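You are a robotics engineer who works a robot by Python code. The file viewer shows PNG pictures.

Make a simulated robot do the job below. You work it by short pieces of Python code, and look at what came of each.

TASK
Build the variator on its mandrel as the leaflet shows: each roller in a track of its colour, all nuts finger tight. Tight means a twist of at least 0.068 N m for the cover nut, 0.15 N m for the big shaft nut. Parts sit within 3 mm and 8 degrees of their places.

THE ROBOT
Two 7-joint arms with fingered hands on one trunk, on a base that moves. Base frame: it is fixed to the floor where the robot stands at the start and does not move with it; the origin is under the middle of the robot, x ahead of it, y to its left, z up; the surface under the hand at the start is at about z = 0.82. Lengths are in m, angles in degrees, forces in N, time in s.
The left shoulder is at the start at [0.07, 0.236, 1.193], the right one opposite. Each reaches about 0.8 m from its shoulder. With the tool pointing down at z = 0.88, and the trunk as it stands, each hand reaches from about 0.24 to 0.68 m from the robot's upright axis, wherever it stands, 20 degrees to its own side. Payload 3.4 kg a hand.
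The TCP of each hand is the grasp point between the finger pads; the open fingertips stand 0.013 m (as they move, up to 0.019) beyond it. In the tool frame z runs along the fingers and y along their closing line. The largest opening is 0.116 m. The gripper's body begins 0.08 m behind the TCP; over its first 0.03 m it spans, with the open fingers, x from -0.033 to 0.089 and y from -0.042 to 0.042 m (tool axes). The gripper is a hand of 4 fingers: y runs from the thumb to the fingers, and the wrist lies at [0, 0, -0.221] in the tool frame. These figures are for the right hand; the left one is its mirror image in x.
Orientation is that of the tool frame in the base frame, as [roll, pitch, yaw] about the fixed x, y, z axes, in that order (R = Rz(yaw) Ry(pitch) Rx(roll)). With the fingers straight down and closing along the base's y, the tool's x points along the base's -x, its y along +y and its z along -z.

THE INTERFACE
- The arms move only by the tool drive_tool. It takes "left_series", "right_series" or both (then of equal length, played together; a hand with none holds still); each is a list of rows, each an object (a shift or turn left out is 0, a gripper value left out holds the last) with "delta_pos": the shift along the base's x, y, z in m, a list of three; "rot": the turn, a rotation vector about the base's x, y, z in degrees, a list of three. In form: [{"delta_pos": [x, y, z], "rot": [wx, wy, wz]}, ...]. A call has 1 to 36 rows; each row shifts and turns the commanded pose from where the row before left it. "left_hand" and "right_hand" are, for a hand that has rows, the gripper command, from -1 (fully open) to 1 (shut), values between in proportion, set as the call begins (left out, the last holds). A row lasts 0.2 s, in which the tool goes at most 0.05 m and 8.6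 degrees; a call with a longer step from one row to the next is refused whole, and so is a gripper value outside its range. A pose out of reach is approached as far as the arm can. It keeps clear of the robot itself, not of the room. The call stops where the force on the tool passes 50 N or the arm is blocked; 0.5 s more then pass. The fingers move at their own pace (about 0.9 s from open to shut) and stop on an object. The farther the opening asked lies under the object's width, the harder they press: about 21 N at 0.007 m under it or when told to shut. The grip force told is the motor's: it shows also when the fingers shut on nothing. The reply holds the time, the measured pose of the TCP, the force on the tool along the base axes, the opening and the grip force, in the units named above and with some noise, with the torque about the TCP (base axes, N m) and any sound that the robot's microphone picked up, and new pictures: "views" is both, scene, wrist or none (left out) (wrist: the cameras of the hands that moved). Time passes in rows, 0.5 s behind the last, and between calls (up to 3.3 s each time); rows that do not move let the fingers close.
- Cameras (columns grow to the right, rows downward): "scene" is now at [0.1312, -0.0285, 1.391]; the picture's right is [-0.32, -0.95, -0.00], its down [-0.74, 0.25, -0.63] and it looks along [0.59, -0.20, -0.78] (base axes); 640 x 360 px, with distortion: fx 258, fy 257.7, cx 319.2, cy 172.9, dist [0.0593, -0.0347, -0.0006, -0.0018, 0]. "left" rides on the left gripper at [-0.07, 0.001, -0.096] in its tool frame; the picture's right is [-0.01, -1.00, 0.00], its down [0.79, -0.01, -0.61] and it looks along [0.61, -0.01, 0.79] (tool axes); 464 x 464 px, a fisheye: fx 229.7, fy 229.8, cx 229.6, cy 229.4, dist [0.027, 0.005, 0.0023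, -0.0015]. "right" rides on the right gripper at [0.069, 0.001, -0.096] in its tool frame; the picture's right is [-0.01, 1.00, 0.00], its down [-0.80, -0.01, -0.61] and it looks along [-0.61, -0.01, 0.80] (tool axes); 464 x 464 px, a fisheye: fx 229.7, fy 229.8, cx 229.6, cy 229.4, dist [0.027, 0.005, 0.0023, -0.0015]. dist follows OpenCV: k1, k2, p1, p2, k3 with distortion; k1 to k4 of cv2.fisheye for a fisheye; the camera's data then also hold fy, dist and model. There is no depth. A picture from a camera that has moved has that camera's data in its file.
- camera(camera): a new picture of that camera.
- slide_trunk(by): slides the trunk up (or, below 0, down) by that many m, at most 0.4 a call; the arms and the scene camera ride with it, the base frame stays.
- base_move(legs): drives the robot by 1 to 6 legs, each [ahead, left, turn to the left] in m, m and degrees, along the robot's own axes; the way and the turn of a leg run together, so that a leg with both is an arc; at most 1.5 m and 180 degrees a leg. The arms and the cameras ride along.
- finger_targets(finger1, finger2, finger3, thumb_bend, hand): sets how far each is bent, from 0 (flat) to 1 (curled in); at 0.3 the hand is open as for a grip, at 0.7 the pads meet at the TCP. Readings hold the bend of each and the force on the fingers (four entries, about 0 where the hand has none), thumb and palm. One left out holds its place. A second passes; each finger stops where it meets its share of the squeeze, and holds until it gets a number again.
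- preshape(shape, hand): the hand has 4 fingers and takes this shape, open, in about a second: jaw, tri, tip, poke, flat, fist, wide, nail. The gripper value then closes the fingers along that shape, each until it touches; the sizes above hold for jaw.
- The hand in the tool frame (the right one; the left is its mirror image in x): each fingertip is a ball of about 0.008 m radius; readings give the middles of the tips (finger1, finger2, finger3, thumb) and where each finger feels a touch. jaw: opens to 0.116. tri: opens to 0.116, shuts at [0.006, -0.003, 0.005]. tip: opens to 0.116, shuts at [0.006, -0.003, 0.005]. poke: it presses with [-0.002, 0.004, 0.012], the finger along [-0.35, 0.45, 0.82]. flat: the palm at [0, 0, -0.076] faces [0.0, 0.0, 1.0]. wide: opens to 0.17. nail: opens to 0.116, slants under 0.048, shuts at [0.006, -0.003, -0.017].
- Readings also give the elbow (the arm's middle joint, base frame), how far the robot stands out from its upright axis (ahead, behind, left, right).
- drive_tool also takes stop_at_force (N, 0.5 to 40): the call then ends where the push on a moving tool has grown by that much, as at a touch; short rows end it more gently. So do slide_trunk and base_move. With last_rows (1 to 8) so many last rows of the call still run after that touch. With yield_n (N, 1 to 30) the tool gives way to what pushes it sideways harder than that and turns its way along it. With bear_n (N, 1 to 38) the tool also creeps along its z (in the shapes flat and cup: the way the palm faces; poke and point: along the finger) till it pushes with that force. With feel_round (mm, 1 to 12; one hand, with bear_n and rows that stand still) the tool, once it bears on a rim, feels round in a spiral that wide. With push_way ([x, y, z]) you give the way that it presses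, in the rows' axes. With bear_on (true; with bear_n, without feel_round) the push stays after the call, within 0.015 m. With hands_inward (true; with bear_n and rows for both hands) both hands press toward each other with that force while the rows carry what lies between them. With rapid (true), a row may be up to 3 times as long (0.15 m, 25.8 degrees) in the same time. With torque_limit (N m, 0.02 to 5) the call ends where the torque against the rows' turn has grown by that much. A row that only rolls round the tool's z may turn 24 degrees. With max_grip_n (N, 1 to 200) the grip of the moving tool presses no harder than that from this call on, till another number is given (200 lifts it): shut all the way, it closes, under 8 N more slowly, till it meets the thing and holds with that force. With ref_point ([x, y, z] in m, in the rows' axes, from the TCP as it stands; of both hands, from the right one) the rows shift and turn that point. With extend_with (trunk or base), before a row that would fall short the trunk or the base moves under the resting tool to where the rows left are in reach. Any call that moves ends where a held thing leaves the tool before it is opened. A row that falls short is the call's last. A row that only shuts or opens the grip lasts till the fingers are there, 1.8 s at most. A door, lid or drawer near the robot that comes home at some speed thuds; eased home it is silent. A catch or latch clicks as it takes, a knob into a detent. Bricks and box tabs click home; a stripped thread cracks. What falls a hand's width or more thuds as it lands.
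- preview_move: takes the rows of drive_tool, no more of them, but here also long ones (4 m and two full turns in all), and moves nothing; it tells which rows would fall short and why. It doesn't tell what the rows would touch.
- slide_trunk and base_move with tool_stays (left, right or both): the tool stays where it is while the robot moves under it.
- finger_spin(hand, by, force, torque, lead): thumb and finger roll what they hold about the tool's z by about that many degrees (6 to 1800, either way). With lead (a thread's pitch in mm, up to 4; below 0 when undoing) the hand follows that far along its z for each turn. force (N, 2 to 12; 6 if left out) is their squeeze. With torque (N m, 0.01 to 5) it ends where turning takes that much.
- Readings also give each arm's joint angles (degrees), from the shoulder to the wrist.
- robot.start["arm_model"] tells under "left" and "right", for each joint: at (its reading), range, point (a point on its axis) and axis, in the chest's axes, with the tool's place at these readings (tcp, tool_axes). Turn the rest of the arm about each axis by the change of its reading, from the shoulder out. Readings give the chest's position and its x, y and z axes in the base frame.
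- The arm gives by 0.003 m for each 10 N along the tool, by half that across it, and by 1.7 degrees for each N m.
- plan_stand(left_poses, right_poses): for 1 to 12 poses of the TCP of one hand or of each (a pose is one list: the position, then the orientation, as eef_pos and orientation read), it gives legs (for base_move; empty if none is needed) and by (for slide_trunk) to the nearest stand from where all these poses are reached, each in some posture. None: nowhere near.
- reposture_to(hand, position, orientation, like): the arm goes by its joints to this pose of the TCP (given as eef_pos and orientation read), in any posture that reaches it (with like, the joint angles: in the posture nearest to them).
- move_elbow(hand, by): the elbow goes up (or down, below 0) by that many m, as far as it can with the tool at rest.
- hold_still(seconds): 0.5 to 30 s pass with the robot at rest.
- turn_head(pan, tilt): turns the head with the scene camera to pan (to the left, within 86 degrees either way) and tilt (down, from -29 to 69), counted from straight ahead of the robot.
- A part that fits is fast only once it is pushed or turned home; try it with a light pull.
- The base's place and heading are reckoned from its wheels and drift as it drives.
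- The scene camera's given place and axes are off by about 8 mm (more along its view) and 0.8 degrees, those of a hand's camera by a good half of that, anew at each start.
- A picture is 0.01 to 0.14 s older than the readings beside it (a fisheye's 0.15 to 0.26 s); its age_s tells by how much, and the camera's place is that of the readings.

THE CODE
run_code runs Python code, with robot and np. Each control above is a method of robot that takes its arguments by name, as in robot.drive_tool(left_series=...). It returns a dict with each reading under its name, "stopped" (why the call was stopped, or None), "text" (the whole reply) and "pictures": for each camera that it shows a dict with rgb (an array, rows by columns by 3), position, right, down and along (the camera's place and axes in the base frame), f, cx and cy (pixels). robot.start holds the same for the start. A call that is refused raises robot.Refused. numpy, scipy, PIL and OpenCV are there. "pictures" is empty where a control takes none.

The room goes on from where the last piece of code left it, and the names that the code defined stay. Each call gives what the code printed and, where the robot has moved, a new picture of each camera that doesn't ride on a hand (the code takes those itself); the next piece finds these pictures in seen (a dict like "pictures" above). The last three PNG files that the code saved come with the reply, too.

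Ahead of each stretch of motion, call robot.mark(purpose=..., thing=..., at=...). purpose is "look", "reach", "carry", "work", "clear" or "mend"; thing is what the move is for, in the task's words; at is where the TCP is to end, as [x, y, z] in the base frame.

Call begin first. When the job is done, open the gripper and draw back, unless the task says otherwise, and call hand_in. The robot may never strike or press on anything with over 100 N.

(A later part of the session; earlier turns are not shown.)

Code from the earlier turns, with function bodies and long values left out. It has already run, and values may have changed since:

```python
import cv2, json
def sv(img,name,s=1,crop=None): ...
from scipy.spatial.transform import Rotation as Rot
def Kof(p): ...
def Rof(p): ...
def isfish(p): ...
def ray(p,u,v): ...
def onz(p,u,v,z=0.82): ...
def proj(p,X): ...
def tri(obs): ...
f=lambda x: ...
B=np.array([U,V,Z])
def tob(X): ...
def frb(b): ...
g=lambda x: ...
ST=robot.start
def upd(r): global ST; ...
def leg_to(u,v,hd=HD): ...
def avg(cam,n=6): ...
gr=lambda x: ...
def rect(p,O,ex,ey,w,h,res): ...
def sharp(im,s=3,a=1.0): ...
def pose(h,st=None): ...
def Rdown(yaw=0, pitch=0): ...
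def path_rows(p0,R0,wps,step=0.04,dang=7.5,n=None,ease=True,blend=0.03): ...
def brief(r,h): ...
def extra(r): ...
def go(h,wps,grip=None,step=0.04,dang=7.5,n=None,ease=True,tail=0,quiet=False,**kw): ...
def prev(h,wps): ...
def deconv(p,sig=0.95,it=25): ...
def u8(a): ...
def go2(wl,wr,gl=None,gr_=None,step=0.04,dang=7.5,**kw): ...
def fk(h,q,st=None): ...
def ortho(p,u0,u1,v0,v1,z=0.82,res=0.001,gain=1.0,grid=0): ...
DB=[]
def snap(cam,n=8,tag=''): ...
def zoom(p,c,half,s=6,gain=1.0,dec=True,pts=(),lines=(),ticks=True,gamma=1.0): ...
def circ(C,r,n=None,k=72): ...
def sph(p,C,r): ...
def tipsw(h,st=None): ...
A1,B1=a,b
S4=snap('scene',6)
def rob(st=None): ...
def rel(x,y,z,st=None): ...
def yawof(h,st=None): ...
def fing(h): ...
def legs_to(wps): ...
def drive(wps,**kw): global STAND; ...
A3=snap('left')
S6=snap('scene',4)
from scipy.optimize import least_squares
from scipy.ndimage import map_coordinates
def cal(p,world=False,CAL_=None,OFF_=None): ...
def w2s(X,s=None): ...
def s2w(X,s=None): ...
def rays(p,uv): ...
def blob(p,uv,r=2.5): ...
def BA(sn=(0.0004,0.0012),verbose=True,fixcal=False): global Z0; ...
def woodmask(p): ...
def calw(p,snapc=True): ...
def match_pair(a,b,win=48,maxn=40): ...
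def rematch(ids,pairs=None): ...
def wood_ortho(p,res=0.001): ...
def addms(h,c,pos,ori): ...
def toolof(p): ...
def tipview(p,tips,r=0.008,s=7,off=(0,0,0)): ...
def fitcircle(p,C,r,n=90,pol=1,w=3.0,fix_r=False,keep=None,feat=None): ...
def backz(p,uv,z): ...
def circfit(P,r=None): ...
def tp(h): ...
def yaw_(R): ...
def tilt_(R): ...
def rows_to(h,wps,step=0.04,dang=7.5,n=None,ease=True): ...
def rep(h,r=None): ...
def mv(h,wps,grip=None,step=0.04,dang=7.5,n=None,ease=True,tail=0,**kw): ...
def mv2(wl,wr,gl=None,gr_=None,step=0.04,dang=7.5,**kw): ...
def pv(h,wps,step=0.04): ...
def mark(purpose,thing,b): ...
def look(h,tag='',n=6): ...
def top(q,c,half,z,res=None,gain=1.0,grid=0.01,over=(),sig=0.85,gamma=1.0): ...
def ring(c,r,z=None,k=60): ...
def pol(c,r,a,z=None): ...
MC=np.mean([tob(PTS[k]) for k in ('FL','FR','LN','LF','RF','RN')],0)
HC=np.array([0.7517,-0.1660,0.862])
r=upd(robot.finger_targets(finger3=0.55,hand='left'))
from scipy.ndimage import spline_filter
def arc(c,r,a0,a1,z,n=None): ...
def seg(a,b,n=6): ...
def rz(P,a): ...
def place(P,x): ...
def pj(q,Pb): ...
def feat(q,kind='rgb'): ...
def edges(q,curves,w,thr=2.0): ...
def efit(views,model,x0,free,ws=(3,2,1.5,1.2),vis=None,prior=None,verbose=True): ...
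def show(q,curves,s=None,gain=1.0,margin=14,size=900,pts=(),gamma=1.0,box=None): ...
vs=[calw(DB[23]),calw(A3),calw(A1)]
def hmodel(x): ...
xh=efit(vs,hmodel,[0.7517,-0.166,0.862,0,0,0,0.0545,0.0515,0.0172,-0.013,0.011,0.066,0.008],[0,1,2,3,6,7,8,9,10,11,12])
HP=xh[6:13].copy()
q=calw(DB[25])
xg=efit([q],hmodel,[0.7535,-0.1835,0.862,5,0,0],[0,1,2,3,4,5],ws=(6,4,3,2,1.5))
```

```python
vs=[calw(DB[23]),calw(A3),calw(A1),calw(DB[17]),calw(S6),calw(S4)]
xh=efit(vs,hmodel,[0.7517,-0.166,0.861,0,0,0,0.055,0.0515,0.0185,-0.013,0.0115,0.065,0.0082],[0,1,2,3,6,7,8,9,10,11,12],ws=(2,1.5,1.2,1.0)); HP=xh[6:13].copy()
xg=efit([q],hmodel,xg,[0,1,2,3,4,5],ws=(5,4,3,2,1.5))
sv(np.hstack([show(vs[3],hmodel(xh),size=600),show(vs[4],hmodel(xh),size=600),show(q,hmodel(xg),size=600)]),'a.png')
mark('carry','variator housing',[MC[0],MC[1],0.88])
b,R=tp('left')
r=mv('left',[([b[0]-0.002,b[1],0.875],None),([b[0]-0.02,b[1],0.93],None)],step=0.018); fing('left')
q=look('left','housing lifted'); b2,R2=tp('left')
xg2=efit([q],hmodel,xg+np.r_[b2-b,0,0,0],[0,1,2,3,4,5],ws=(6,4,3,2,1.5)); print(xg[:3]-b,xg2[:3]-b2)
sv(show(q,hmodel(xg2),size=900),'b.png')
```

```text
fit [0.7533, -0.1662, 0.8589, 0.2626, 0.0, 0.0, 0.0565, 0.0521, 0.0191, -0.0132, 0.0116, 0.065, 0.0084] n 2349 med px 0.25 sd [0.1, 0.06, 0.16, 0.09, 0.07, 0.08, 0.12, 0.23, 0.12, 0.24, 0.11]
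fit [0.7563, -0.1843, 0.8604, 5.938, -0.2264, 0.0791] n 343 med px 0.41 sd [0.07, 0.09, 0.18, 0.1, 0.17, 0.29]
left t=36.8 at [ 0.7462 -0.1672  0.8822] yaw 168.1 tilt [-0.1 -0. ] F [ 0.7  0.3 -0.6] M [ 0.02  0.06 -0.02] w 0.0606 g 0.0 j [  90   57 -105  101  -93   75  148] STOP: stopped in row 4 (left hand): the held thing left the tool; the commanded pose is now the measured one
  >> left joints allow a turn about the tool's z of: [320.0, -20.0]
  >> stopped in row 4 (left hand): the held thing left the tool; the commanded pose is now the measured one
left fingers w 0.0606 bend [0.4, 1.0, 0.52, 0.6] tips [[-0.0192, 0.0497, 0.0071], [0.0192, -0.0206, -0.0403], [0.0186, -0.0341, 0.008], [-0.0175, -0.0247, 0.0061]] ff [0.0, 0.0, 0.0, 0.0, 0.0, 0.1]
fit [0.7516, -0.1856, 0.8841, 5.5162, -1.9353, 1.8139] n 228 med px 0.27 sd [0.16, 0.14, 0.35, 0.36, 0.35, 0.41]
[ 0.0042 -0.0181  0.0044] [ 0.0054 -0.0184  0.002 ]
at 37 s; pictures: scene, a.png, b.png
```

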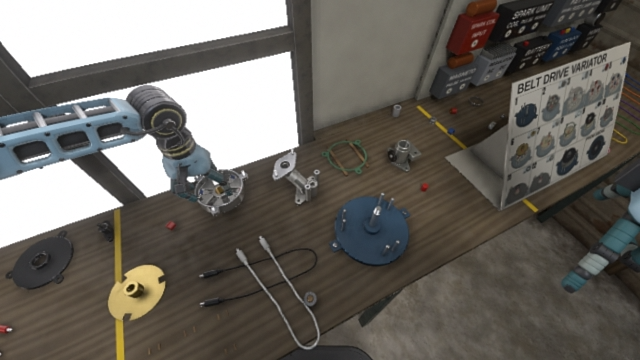

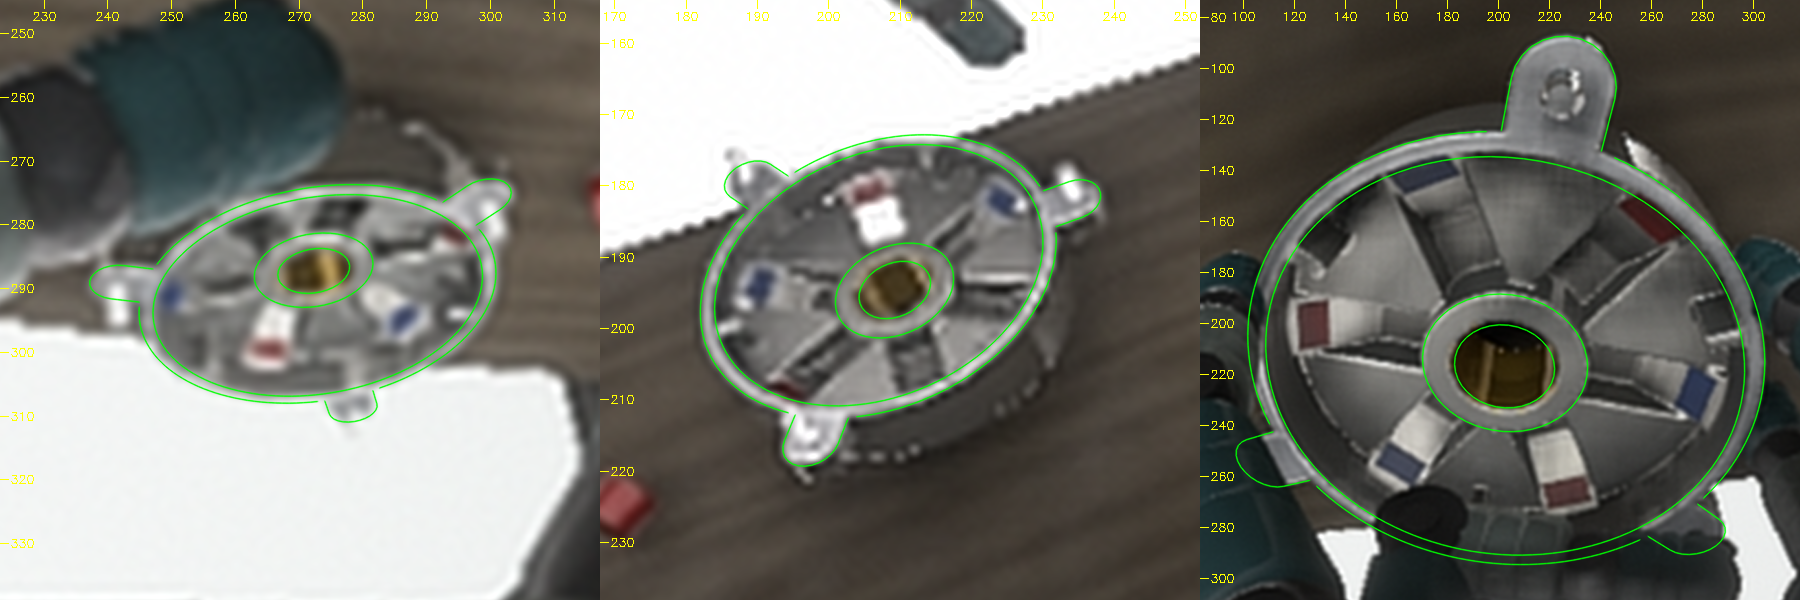

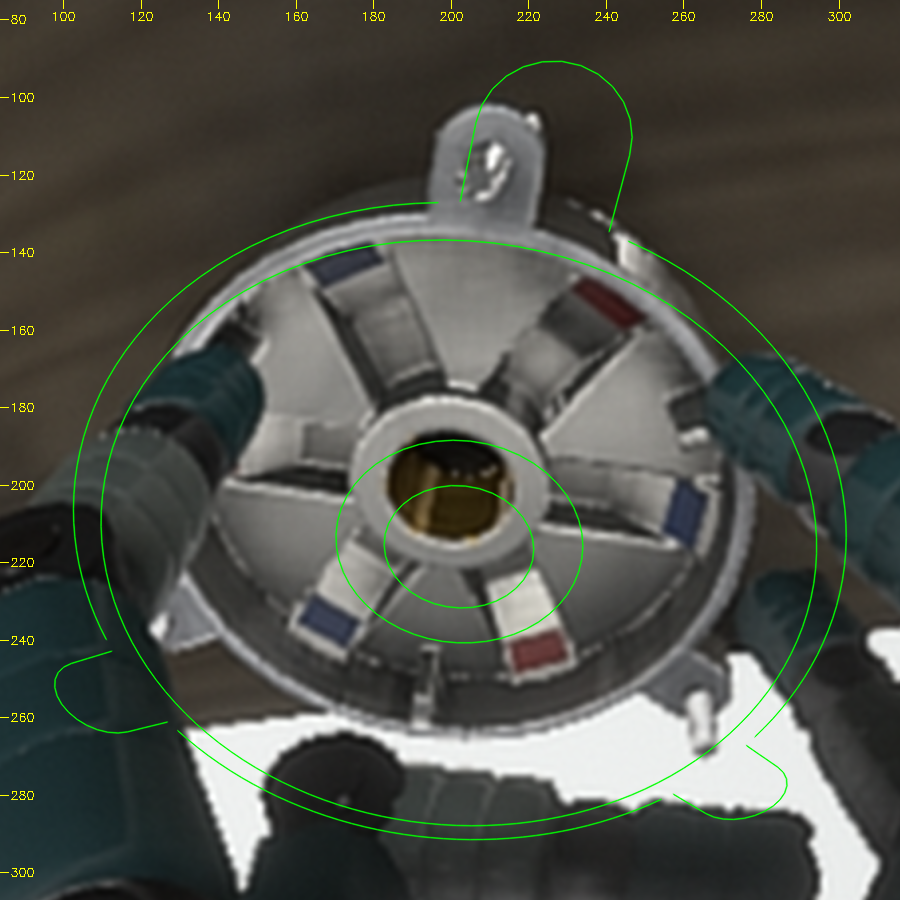

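```python
mark('mend','variator housing',[0.756,-0.184,0.843])
r=upd(robot.finger_targets(finger1=0.24,finger3=0.24,thumb_bend=0.24,hand='left')); fing('left')
q=look('left','housing after slip'); s_=look('scene',n=4)
xs=efit([q,s_],hmodel,[0.7563,-0.1843,0.859,5.9,0,0],[0,1,2,3],ws=(6,4,3,2,1.5))
sv(np.hstack([show(q,hmodel(xs),size=800),show(s_,hmodel(xs),size=800)]),'a.png')
# curled finger's knuckle in the tool frame
P0,R0=toolof(DB[25]); qq=cal(DB[25])
for nm,uv in (('knuckle',(168,272)),('tip',(293,300))):
    d=R0.inv().apply(ray(qq,*uv)); o=R0.inv().apply(qq['position']-P0); print(nm,o+d*(0.009-o[0])/d[0],o+d*(0.019-o[0])/d[0])
```

```text
left fingers w 0.1278 bend [0.24, 1.0, 0.32, 0.21] tips [[-0.0193, 0.0714, 0.002], [0.0192, -0.0206, -0.0403], [0.0185, -0.0634, 0.0032], [-0.0191, -0.0712, 0.0028]] ff [0.0, 0.0, 0.1, 0.1, 0.0, 0.0]
fit [0.7581, -0.1903, 0.8557, 8.2073, 0.0, 0.0] n 703 med px 0.44 sd [0.15, 0.12, 0.23, 0.22]
knuckle [ 0.009   0.0287 -0.0332] [ 0.019   0.0323 -0.0243]
tip [ 0.009  -0.0255 -0.0481] [ 0.019  -0.0289 -0.0412]
at 38 s; pictures: scene, a.png
```

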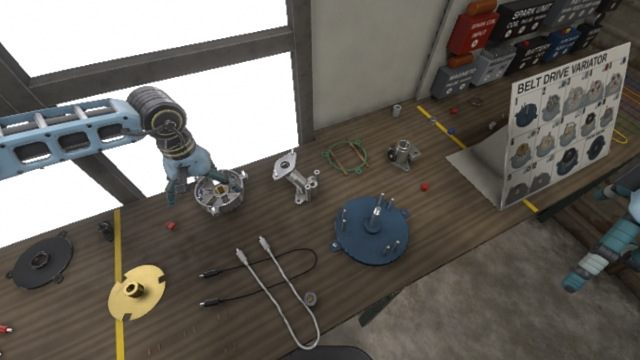

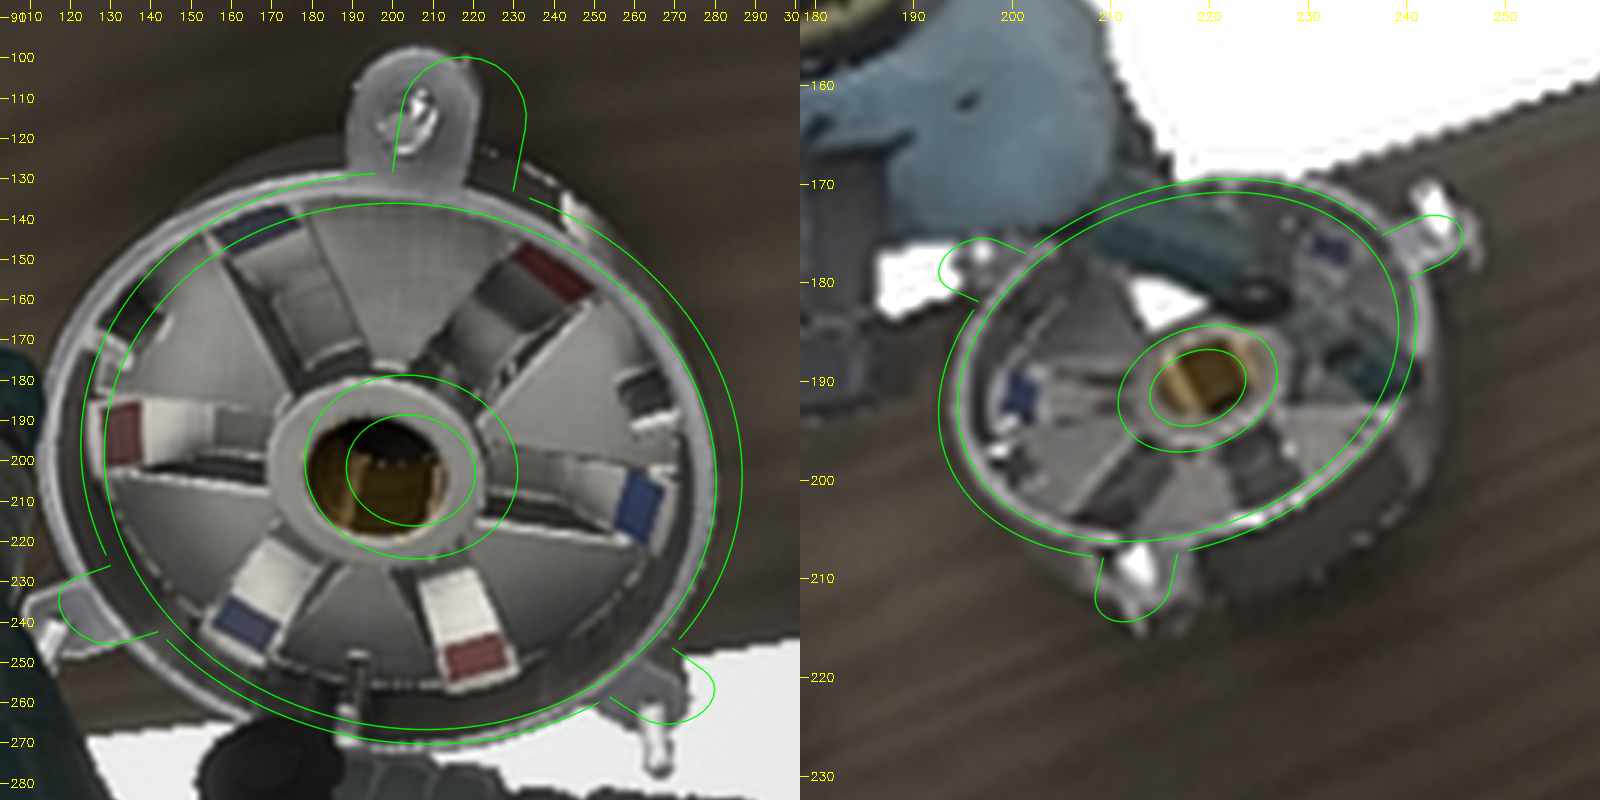

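```python
def escore(views,curves):
    tot=0
    for q in views:
        p=DB[q['id']]
        if 'grad' not in p:
            im=np.sqrt(p['rgbf']+8)*10; im=cv2.GaussianBlur(im,(0,0),0.6); p['grad']=(cv2.Sobel(im,cv2.CV_32F,1,0)/8,cv2.Sobel(im,cv2.CV_32F,0,1)/8)
        a=pj(q,np.concatenate(curves)); tg=np.gradient(a,axis=0); nr=np.stack([tg[:,1],-tg[:,0]],1); nr/=np.maximum(np.linalg.norm(nr,axis=1),1e-9)[:,None]
        m=a.astype(np.float32)[None]; gx=cv2.remap(p['grad'][0],m[...,0],m[...,1],cv2.INTER_LINEAR)[0]; gy=cv2.remap(p['grad'][1],m[...,0],m[...,1],cv2.INTER_LINEAR)[0]
        tot+=np.minimum(np.abs(gx*nr[:,:1]+gy*nr[:,1:]).mean(1),8).mean()
    return tot
import itertools
def coarse(views,model,x0,rng):
    best=(-1,None); idx=list(rng)
    for d in itertools.product(*[rng[i] for i in idx]):
        x=np.array(x0,float); x[idx]+=d; s=escore(views,model(x))
        if s>best[0]: best=(s,x)
    return best[1]
ar=lambda a,st:np.arange(-a,a+1e-9,st)
HP=np.array([0.056,0.0525,0.019,-0.0132,0.0118,0.065,0.0083])
x1=coarse([q,s_],hmodel,[0.758,-0.194,0.8595,10,0,0],{0:ar(0.006,0.001),1:ar(0.006,0.001),3:ar(6,2)})
xs=efit([q,s_],hmodel,x1,[0,1,2,3],ws=(2,1.5,1.2))
sv(np.hstack([show(q,hmodel(xs),size=800),show(s_,hmodel(xs),size=800)]),'a.png')
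```

```text
fit [0.7547, -0.1951, 0.8615, 8.7693, 0.0, 0.0] n 788 med px 0.30 sd [0.07, 0.06, 0.12, 0.15]
at 38 s; pictures: a.png
```

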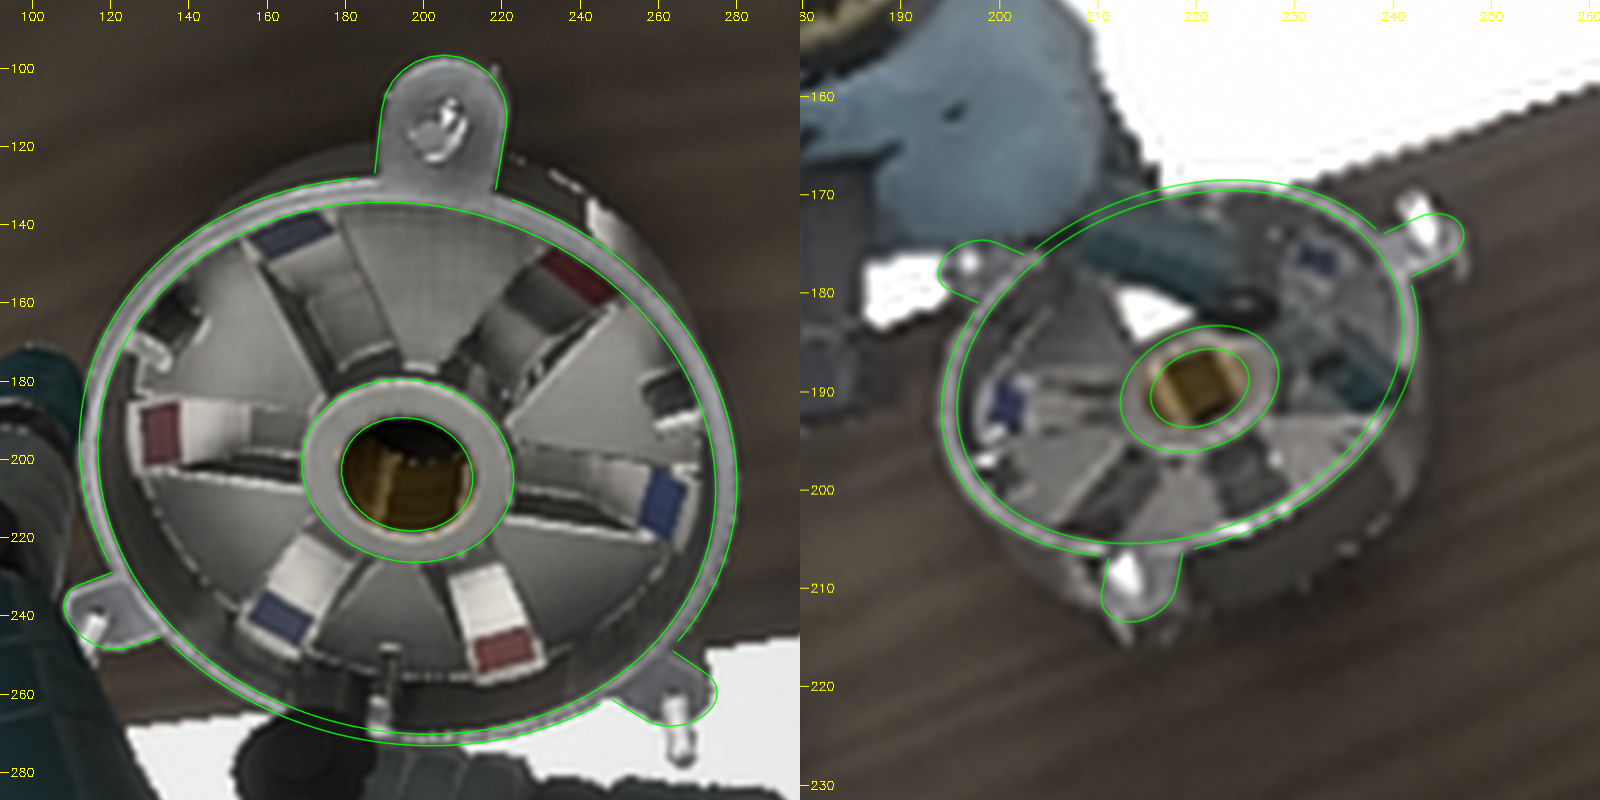

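```python
HC=np.array([0.7550,-0.1951,0.861]); ps=167.5+8.8
mark('mend','variator housing',[HC[0],HC[1],0.845])
r=mv('left',[([HC[0],HC[1],0.884],Rdown(ps)),([HC[0],HC[1],0.845],None)],step=0.02); fing('left')
q=look('left','housing pre-grip 2'); xs2=efit([q],hmodel,xs,[0,1,2,3],ws=(3,2,1.5,1.2)); b,R=tp('left'); print('offset',xs2[:3]-b)
if np.hypot(*(xs2[:2]-b[:2]))<0.0025:
    r=upd(robot.finger_targets(finger1=0.375,finger3=0.375,thumb_bend=0.335,hand='left')); fing('left'); rep('left'); print(r.get('left_touch'))
q=look('left','housing gripped 2'); xg=efit([q],hmodel,xs2,[0,1,2,3,4,5],ws=(4,3,2,1.5,1.2)); b,R=tp('left'); print('offset',xg[:3]-b)
sv(show(q,hmodel(xg),size=900),'a.png')
```

```text
left t=39.8 at [ 0.7557 -0.1946  0.8427] yaw 176.4 tilt [0.1 0.1] F [-0.7  0.   0. ] M [-0.01  0.01  0.01] w 0.1277 g 0.1 j [  84   50 -105   92  -95   71  157]
  >> left joints allow a turn about the tool's z of: [320.0, -10.0]
left fingers w 0.1277 bend [0.24, 1.0, 0.23, 0.22] tips [[-0.0193, 0.0714, 0.002], [0.0192, -0.0206, -0.0403], [0.0191, -0.0719, 0.0025], [-0.0191, -0.0712, 0.0028]] ff [0.1, 0.1, 0.0, 0.0, 0.1, 0.0]
fit [0.755, -0.194, 0.8601, 8.3646, 0.0, 0.0] n 323 med px 0.36 sd [0.08, 0.06, 0.11, 0.1]
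offset [-0.0008  0.0006  0.0174]
left fingers w 0.1121 bend [0.3, 1.0, 0.32, 0.31] tips [[-0.0189, 0.0653, 0.0031], [0.0192, -0.0206, -0.0403], [0.0193, -0.0641, 0.0044], [-0.0189, -0.061, 0.0067]] ff [3.0, 0.0, 0.7, 0.0, 3.7, 0.1]
left t=41.2 at [ 0.7556 -0.1936  0.8436] yaw 176.5 tilt [0.2 0.2] F [-0.4  1.   1.6] M [0.08 0.02 0.  ] w 0.1121 g 4.0 j [  84   50 -105   92  -95   71  157]
[[-0.0151, 0.0549, -0.0182], None, [0.0164, -0.0523, -0.0175], [-0.0175, -0.0511, -0.0175]]
fit [0.7562, -0.1954, 0.8618, 9.967, -0.1145, 0.2726] n 347 med px 0.30 sd [0.05, 0.06, 0.09, 0.1, 0.14, 0.21]
offset [ 0.0006 -0.0018  0.0182]
at 41 s; pictures: scene, a.png
```

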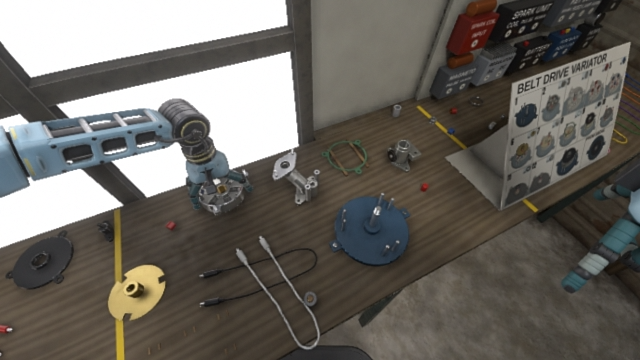

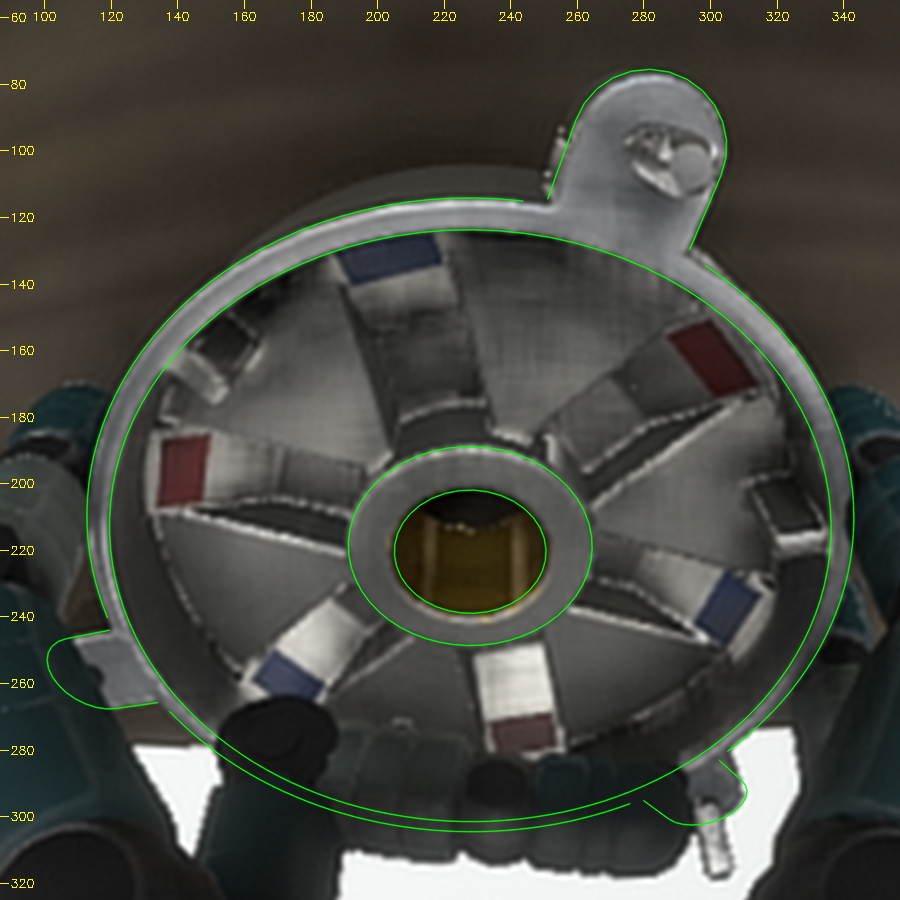

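```python
r=upd(robot.finger_targets(finger1=0.44,finger3=0.43,thumb_bend=0.345,hand='left')); fing('left'); rep('left'); print(r.get('left_touch'))
q=look('left','housing gripped 3'); xg=efit([q],hmodel,xg,[0,1,2,3,4,5],ws=(4,3,2,1.5,1.2)); b,R=tp('left'); print('offset',xg[:3]-b)
sv(show(q,hmodel(xg),size=800),'a.png')
```

```text
left fingers w 0.1101 bend [0.32, 1.0, 0.33, 0.36] tips [[-0.0194, 0.0643, 0.0033], [0.0192, -0.0206, -0.0403], [0.0189, -0.062, 0.0033], [-0.018, -0.0611, 0.0046]] ff [3.9, 0.1, 3.0, 0.1, 0.8, 0.0]
left t=42.3 at [ 0.7565 -0.1939  0.8431] yaw 176.5 tilt [0.2 0.2] F [-1.9 -1.  -0.3] M [ 0.03 -0.01  0.  ] w 0.1101 g 3.7 j [  84   50 -105   92  -95   70  157]
[[-0.0152, 0.055, -0.0168], None, [0.0165, -0.0515, -0.0174], [-0.0163, -0.0512, -0.0171]]
fit [0.757, -0.1952, 0.8613, 9.924, -0.2075, 0.2042] n 343 med px 0.29 sd [0.06, 0.07, 0.09, 0.1, 0.13, 0.21]
offset [ 0.0005 -0.0013  0.0182]
at 42 s; pictures: scene, a.png
```

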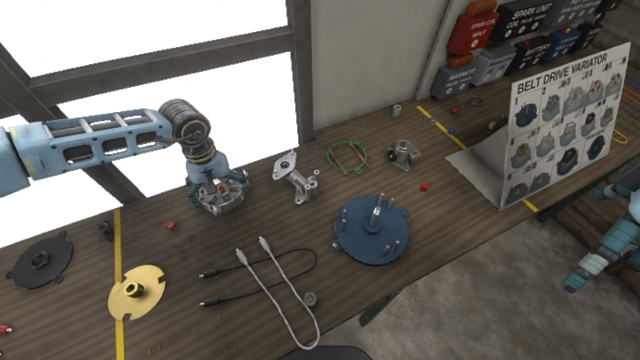

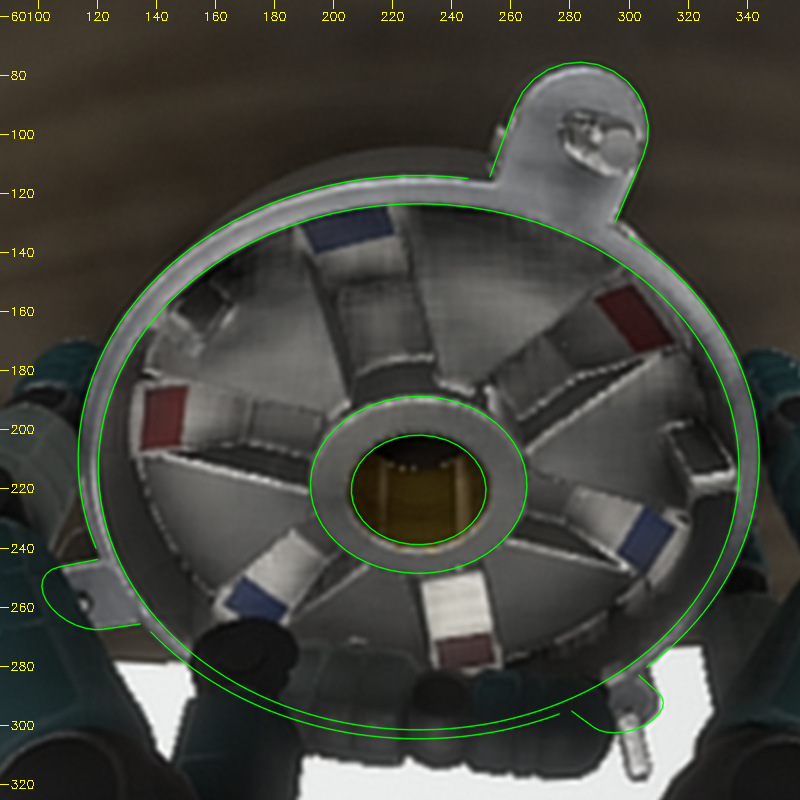

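```python
r=upd(robot.hold_still(seconds=1.0)); fing('left'); print(r.get('left_touch'),r['left_gripper_force'])
```

```text
left fingers w 0.11 bend [0.31, 1.0, 0.33, 0.35] tips [[-0.0194, 0.0643, 0.0033], [0.0192, -0.0206, -0.0403], [0.0189, -0.062, 0.0033], [-0.018, -0.0611, 0.0046]] ff [4.1, 0.1, 3.0, 0.0, 0.8, 0.0]
[[-0.0143, 0.055, -0.0178], None, [0.0171, -0.0521, -0.0169], [-0.0159, -0.0503, -0.0171]] 3.8
at 43 s; pictures: scene
```

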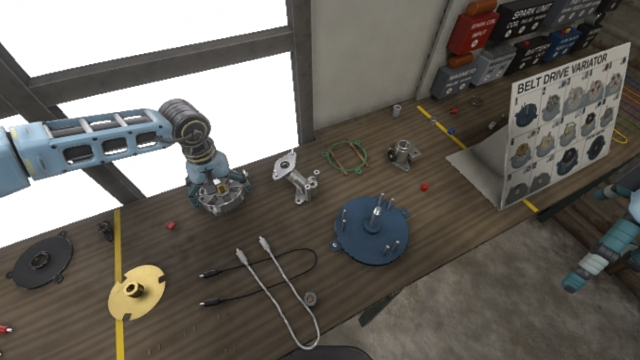

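```python
r=upd(robot.finger_targets(finger1=0.62,finger3=0.60,hand='left')); fing('left'); rep('left'); print(r.get('left_touch'))
q=look('left','housing gripped 4'); xg=efit([q],hmodel,xg,[0,1,2,3,4,5],ws=(5,3,2,1.5,1.2)); b,R=tp('left'); print('offset',xg[:3]-b)
sv(show(q,hmodel(xg),size=800),'a.png')
```

```text
left fingers w 0.1085 bend [0.31, 1.0, 0.34, 0.35] tips [[-0.0194, 0.0643, 0.0033], [0.0192, -0.0206, -0.0403], [0.0187, -0.0607, 0.0038], [-0.0193, -0.0594, 0.0044]] ff [7.0, 0.0, 5.4, 0.0, 2.6, 0.0]
left t=44.3 at [ 0.7567 -0.1937  0.843 ] yaw 176.5 tilt [0.2 0.1] F [-0.1  0.6  0.8] M [-0.05 -0.04  0.05] w 0.1085 g 7.3 j [  84   50 -105   92  -95   70  157]
[[-0.0163, 0.0541, -0.0176], None, [0.0173, -0.0517, -0.0165], [-0.0171, -0.0502, -0.0172]]
fit [0.7574, -0.1959, 0.8614, 9.8702, -0.082, 0.2846] n 335 med px 0.30 sd [0.05, 0.07, 0.1, 0.1, 0.14, 0.21]
offset [ 0.0007 -0.0022  0.0183]
at 44 s; pictures: scene, a.png
```

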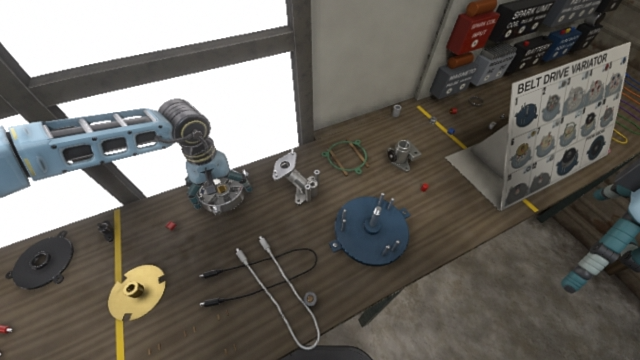

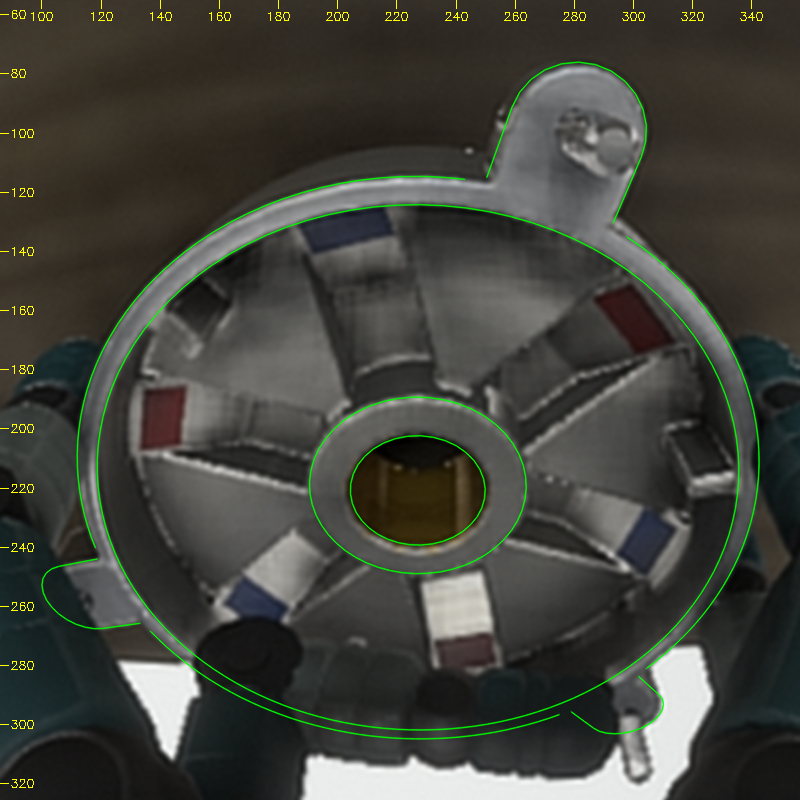

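```python
r=upd(robot.finger_targets(finger1=0.8,finger3=0.78,hand='left')); fing('left'); print(r.get('left_touch'),r.get('left_mean force'))
b,R=tp('left'); mark('carry','variator housing',[MC[0],MC[1],0.87])
r=mv('left',[(b+[0,0,0.012],None)],n=3,tail=3); fing('left'); print(r.get('left_touch'),r.get('left_mean force'))
q=look('left','housing lifted'); b2,R2=tp('left'); xg2=efit([q],hmodel,xg+np.r_[b2-b,0,0,0],[0,1,2,3,4,5],ws=(5,3,2,1.5,1.2)); print('offset',xg2[:3]-b2)
sv(show(q,hmodel(xg2),size=800),'a.png')
```

```text
left fingers w 0.1095 bend [0.31, 1.0, 0.34, 0.35] tips [[-0.0194, 0.0643, 0.0033], [0.0192, -0.0206, -0.0403], [0.0187, -0.0607, 0.0038], [-0.0188, -0.0602, 0.0038]] ff [7.1, 0.0, 6.7, 0.0, 0.9, 0.0]
[[-0.0154, 0.0549, -0.0173], None, [0.0179, -0.0522, -0.0174], [-0.0168, -0.0497, -0.018]] [-0.58, 0.85, 0.24]
left t=46.7 at [ 0.7564 -0.1932  0.8538] yaw 176.5 tilt [0.2 0.1] F [-0.7 -0.2 -2.7] M [-0.05  0.03 -0.02] w 0.1063 g 4.3 j [  86   50 -105   94  -94   72  157]
  >> left joints allow a turn about the tool's z of: [320.0, -10.0]
left fingers w 0.1063 bend [0.33, 1.0, 0.36, 0.33] tips [[-0.0189, 0.0612, 0.0046], [0.0192, -0.0206, -0.0403], [0.019, -0.0566, 0.0049], [-0.0194, -0.0601, 0.0051]] ff [4.1, 0.0, 4.7, 0.0, 0.1, 0.0]
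[[-0.0164, 0.0562, -0.0062], None, [0.0183, -0.0514, -0.003], None] [-0.37, 0.27, -2.89]
fit [0.7585, -0.1949, 0.8716, 10.1892, 1.2014, -4.1055] n 224 med px 0.31 sd [0.08, 0.12, 0.27, 0.19, 0.36, 0.41]
offset [ 0.0021 -0.0017  0.0178]
at 47 s; pictures: scene, a.png
```

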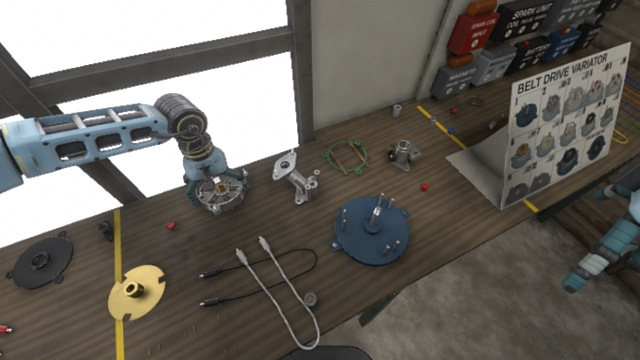

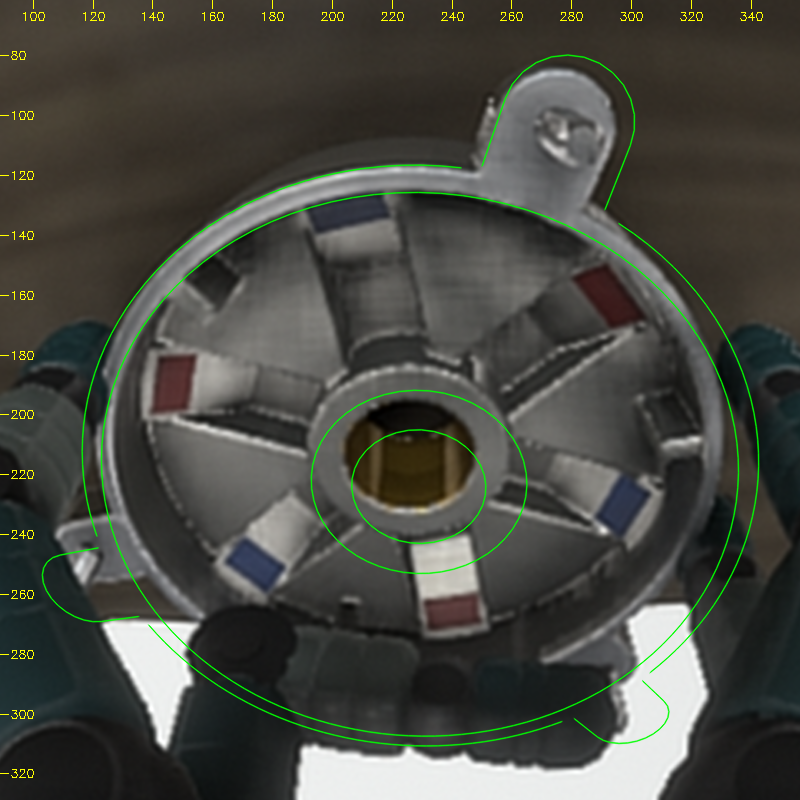

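```python
s_=look('scene',n=4)
x1=coarse([q,s_],hmodel,[0.757,-0.1955,0.863,10,0,0],{0:ar(0.003,0.001),1:ar(0.002,0.001),2:ar(0.003,0.001)})
xg2=efit([q,s_],hmodel,x1,[0,1,2,3,4,5],ws=(3,2,1.5,1.2)); print(xg)
sv(np.hstack([show(q,hmodel(xg2),size=800),show(s_,hmodel(xg2),size=800)]),'a.png')
```

```text
fit [0.7598, -0.1966, 0.8604, 9.0521, -0.1019, 0.1881] n 701 med px 0.30 sd [0.06, 0.07, 0.1, 0.1, 0.15, 0.2]
[ 0.7574 -0.1959  0.8614  9.8702 -0.082   0.2846]
at 47 s; pictures: a.png
```

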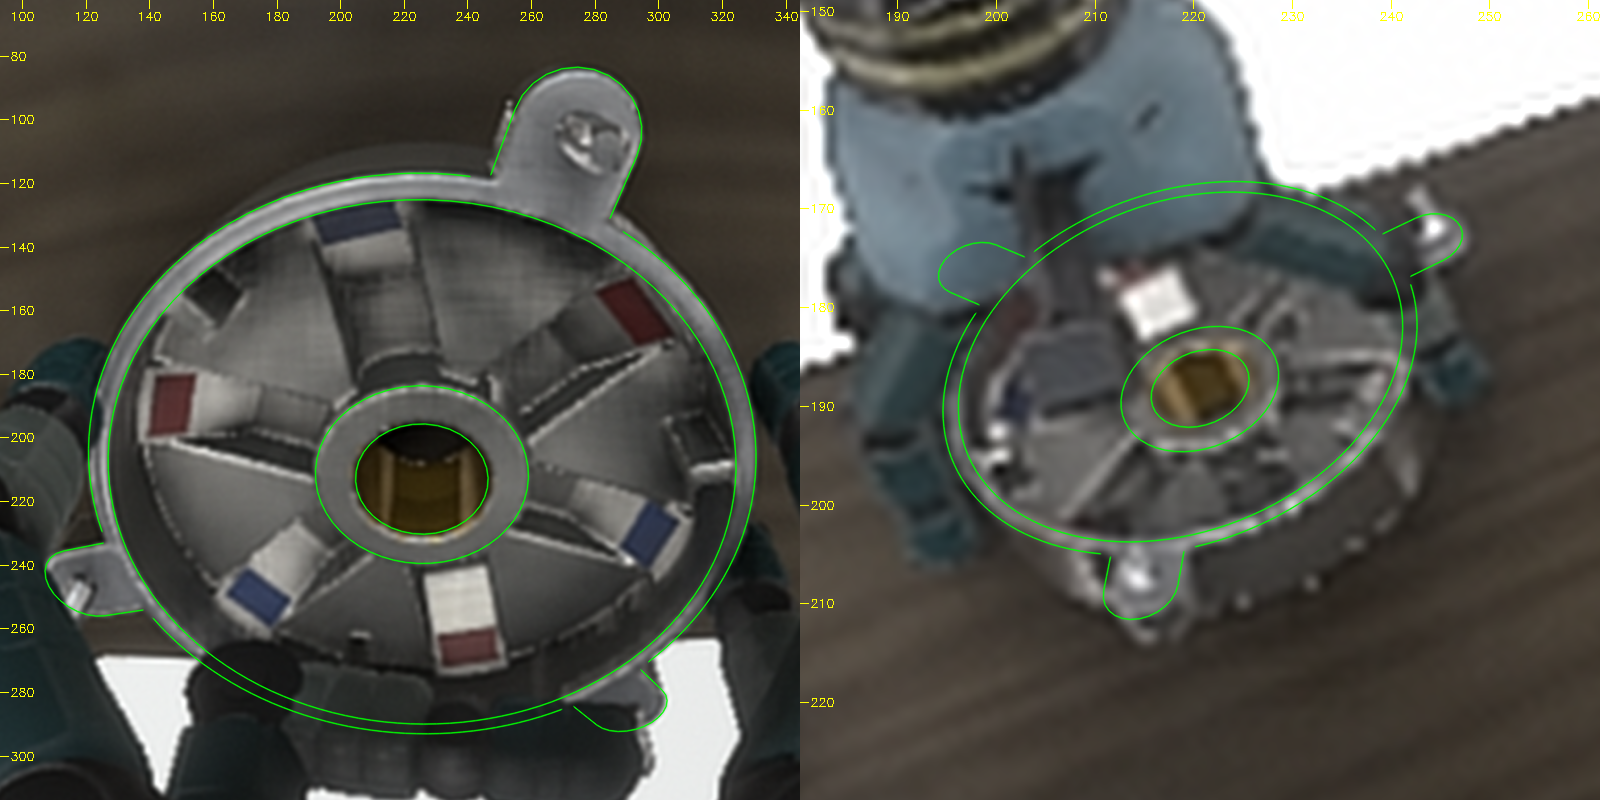

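```python
HC=np.array([0.7595,-0.1963,0.8605]); ps=159.2; G=pol(HC,0.013,ps)
mark('mend','variator housing',[G[0],G[1],0.852])
r=upd(robot.finger_targets(finger1=0.22,finger3=0.22,thumb_bend=0.22,hand='left')); fing('left')
b,R=tp('left')
r=mv('left',[([b[0],b[1],0.89],None),([G[0],G[1],0.91],Rdown(ps))],step=0.03)
r=upd(robot.preshape(shape='wide',hand='left')); fing('left')
q=look('left','housing pre-grip 3'); s_=look('scene',n=4)
x1=coarse([q],hmodel,[*HC,9.2,0,0],{0:ar(0.003,0.001),1:ar(0.003,0.001)})
xs=efit([q,s_],hmodel,x1,[0,1,2,3],ws=(2,1.5,1.2))
sv(np.hstack([show(q,hmodel(xs),size=700),cv2.resize(q['rgb'][::-1,::-1],(700,700))]),'a.png')
```

```text
left fingers w 0.1315 bend [0.22, 1.0, 0.24, 0.25] tips [[-0.0192, 0.0731, 0.0023], [0.0192, -0.0206, -0.0403], [0.0192, -0.0719, 0.0023], [-0.019, -0.0741, 0.0015]] ff [0.0, 0.1, 0.0, 0.0, 0.0, 0.0]
left t=49.5 at [ 0.7468 -0.192   0.9096] yaw 159.3 tilt [0.1 0.1] F [-0.6  0.4  1. ] M [0.01 0.   0.  ] w 0.1315 g 0.0 j [  92   53 -104   99  -91   78  141]
  >> left joints allow a turn about the tool's z of: [310.0, -30.0]
left wide w 0.1697 bend [0.0, 0.07, 0.0, 0.0] tips [[-0.0189, 0.0943, -0.0129], [0.0188, 0.087, -0.0062], [0.0192, -0.0937, -0.0137], [-0.0192, -0.0948, -0.0126]] ff [0.0, 0.0, 0.1, 0.0, 0.1, 0.0]
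fit [0.7595, -0.1965, 0.8605, 9.0952, 0.0, 0.0] n 792 med px 0.30 sd [0.09, 0.08, 0.16, 0.12]
at 50 s; pictures: scene, a.png
```

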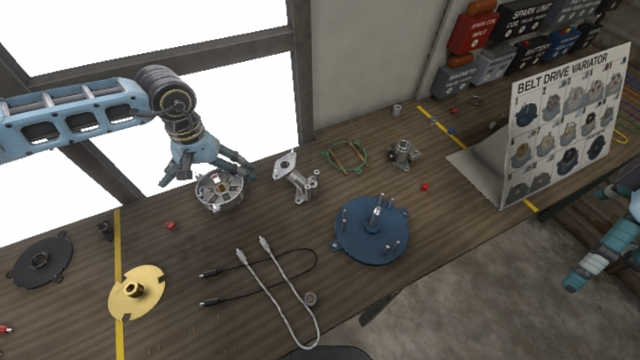

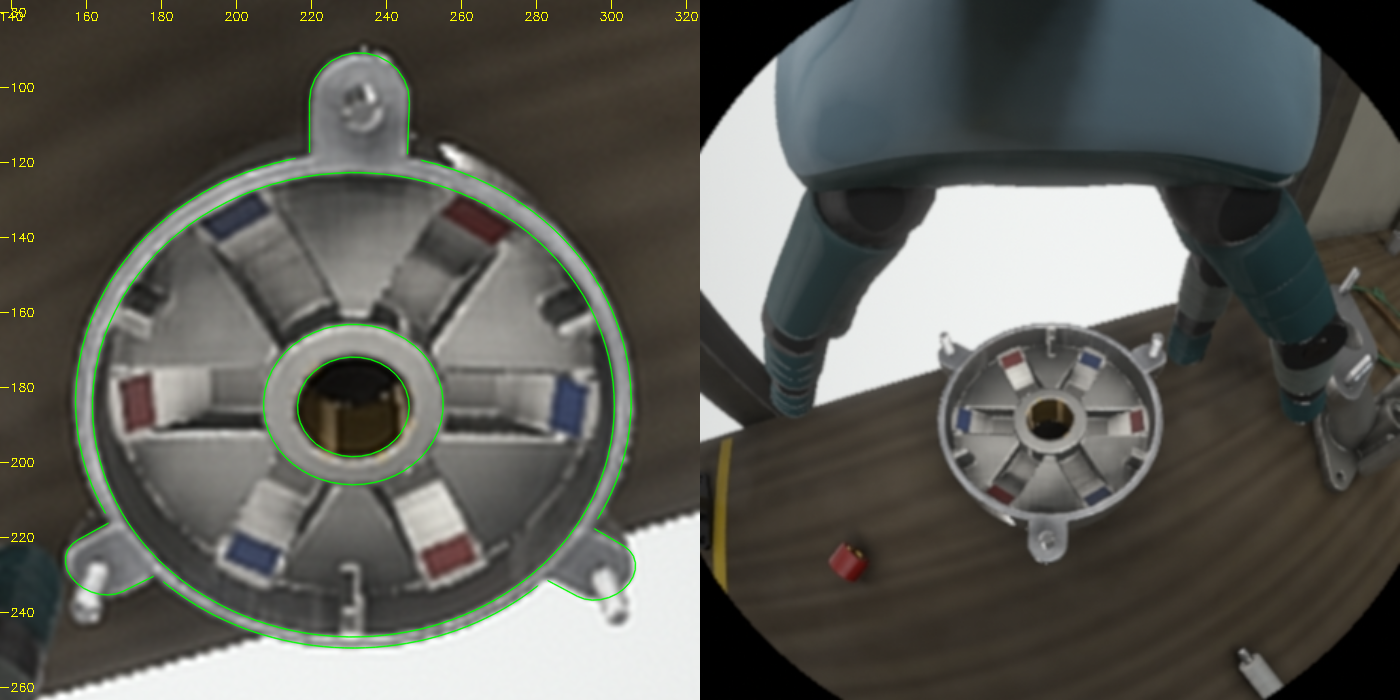

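```python
G=pol(xs,0.0135,159.1)
r=mv('left',[([G[0],G[1],0.8535],Rdown(159.1))],grip=-0.53,step=0.018); fing('left')
def still(h,n=1,grip=None,**kw):
    a={h+'_series':[{'delta_pos':[0,0,0]}]*n}
    if grip is not None: a[h+'_hand']=grip
    r=upd(robot.drive_tool(**a,**kw)); rep(h,r); extra(r); return r
def touch(h): print('touch',ST.get(h+'_touch'),'meanF',None if h+'_mean force' not in ST else np.round(tob(ST[h+'_mean force']),2))
r=still('left',2,grip=1.0); fing('left'); touch('left')
q=look('left','housing gripped 5'); xg=efit([q],hmodel,xs,[0,1,2,3,4,5],ws=(5,3,2,1.5,1.2)); b,R=tp('left'); print('offset',xg[:3]-b)
sv(np.hstack([show(q,hmodel(xg),size=700),cv2.resize(q['rgb'][::-1,::-1],(700,700))]),'a.png')
```

```text
left t=52.1 at [ 0.7472 -0.1935  0.8544] yaw 158.7 tilt [-0.4 -0.3] F [0.1 0.4 0.6] M [ 0.   -0.01 -0.01] w 0.1278 g 0.1 j [  86   51 -106   96  -94   72  140]
  >> left joints allow a turn about the tool's z of: [310.0, -30.0]
left wide w 0.1278 bend [0.23, 0.23, 0.23, 0.3] tips [[-0.019, 0.0738, 0.0016], [0.019, 0.0727, 0.0013], [0.0193, -0.0727, 0.0008], [-0.0189, -0.0729, 0.001]] ff [0.1, 0.0, 0.0, 0.1, 0.0, 0.0]
left t=54.3 at [ 0.7472 -0.1934  0.8549] yaw 158.6 tilt [-0.3 -0.3] F [-1.   1.2  1.8] M [-0.03 -0.01 -0.05] w 0.0940 g 21.2 j [  86   51 -106   96  -94   72  140]
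  >> left joints allow a turn about the tool's z of: [310.0, -30.0]
left wide w 0.094 bend [0.41, 0.33, 0.32, 0.41] tips [[-0.0187, 0.0496, 0.0055], [0.0194, 0.0608, 0.0054], [0.0184, -0.063, 0.0047], [-0.0189, -0.0499, 0.0053]] ff [18.3, 24.2, 22.4, 0.0, 19.7, 0.0]
touch [[-0.0153, 0.0461, 0.0039], [0.0179, 0.0553, -0.0063], [0.018, -0.0563, -0.0065], [-0.0172, -0.0462, 0.0033]] meanF [0.06 0.22 0.05]
fit [0.7598, -0.1979, 0.8619, 9.2504, -0.3703, 0.4337] n 381 med px 0.29 sd [0.07, 0.08, 0.15, 0.1, 0.14, 0.18]
offset [ 0.0126 -0.0045  0.007 ]
at 54 s; pictures: scene, a.png
```

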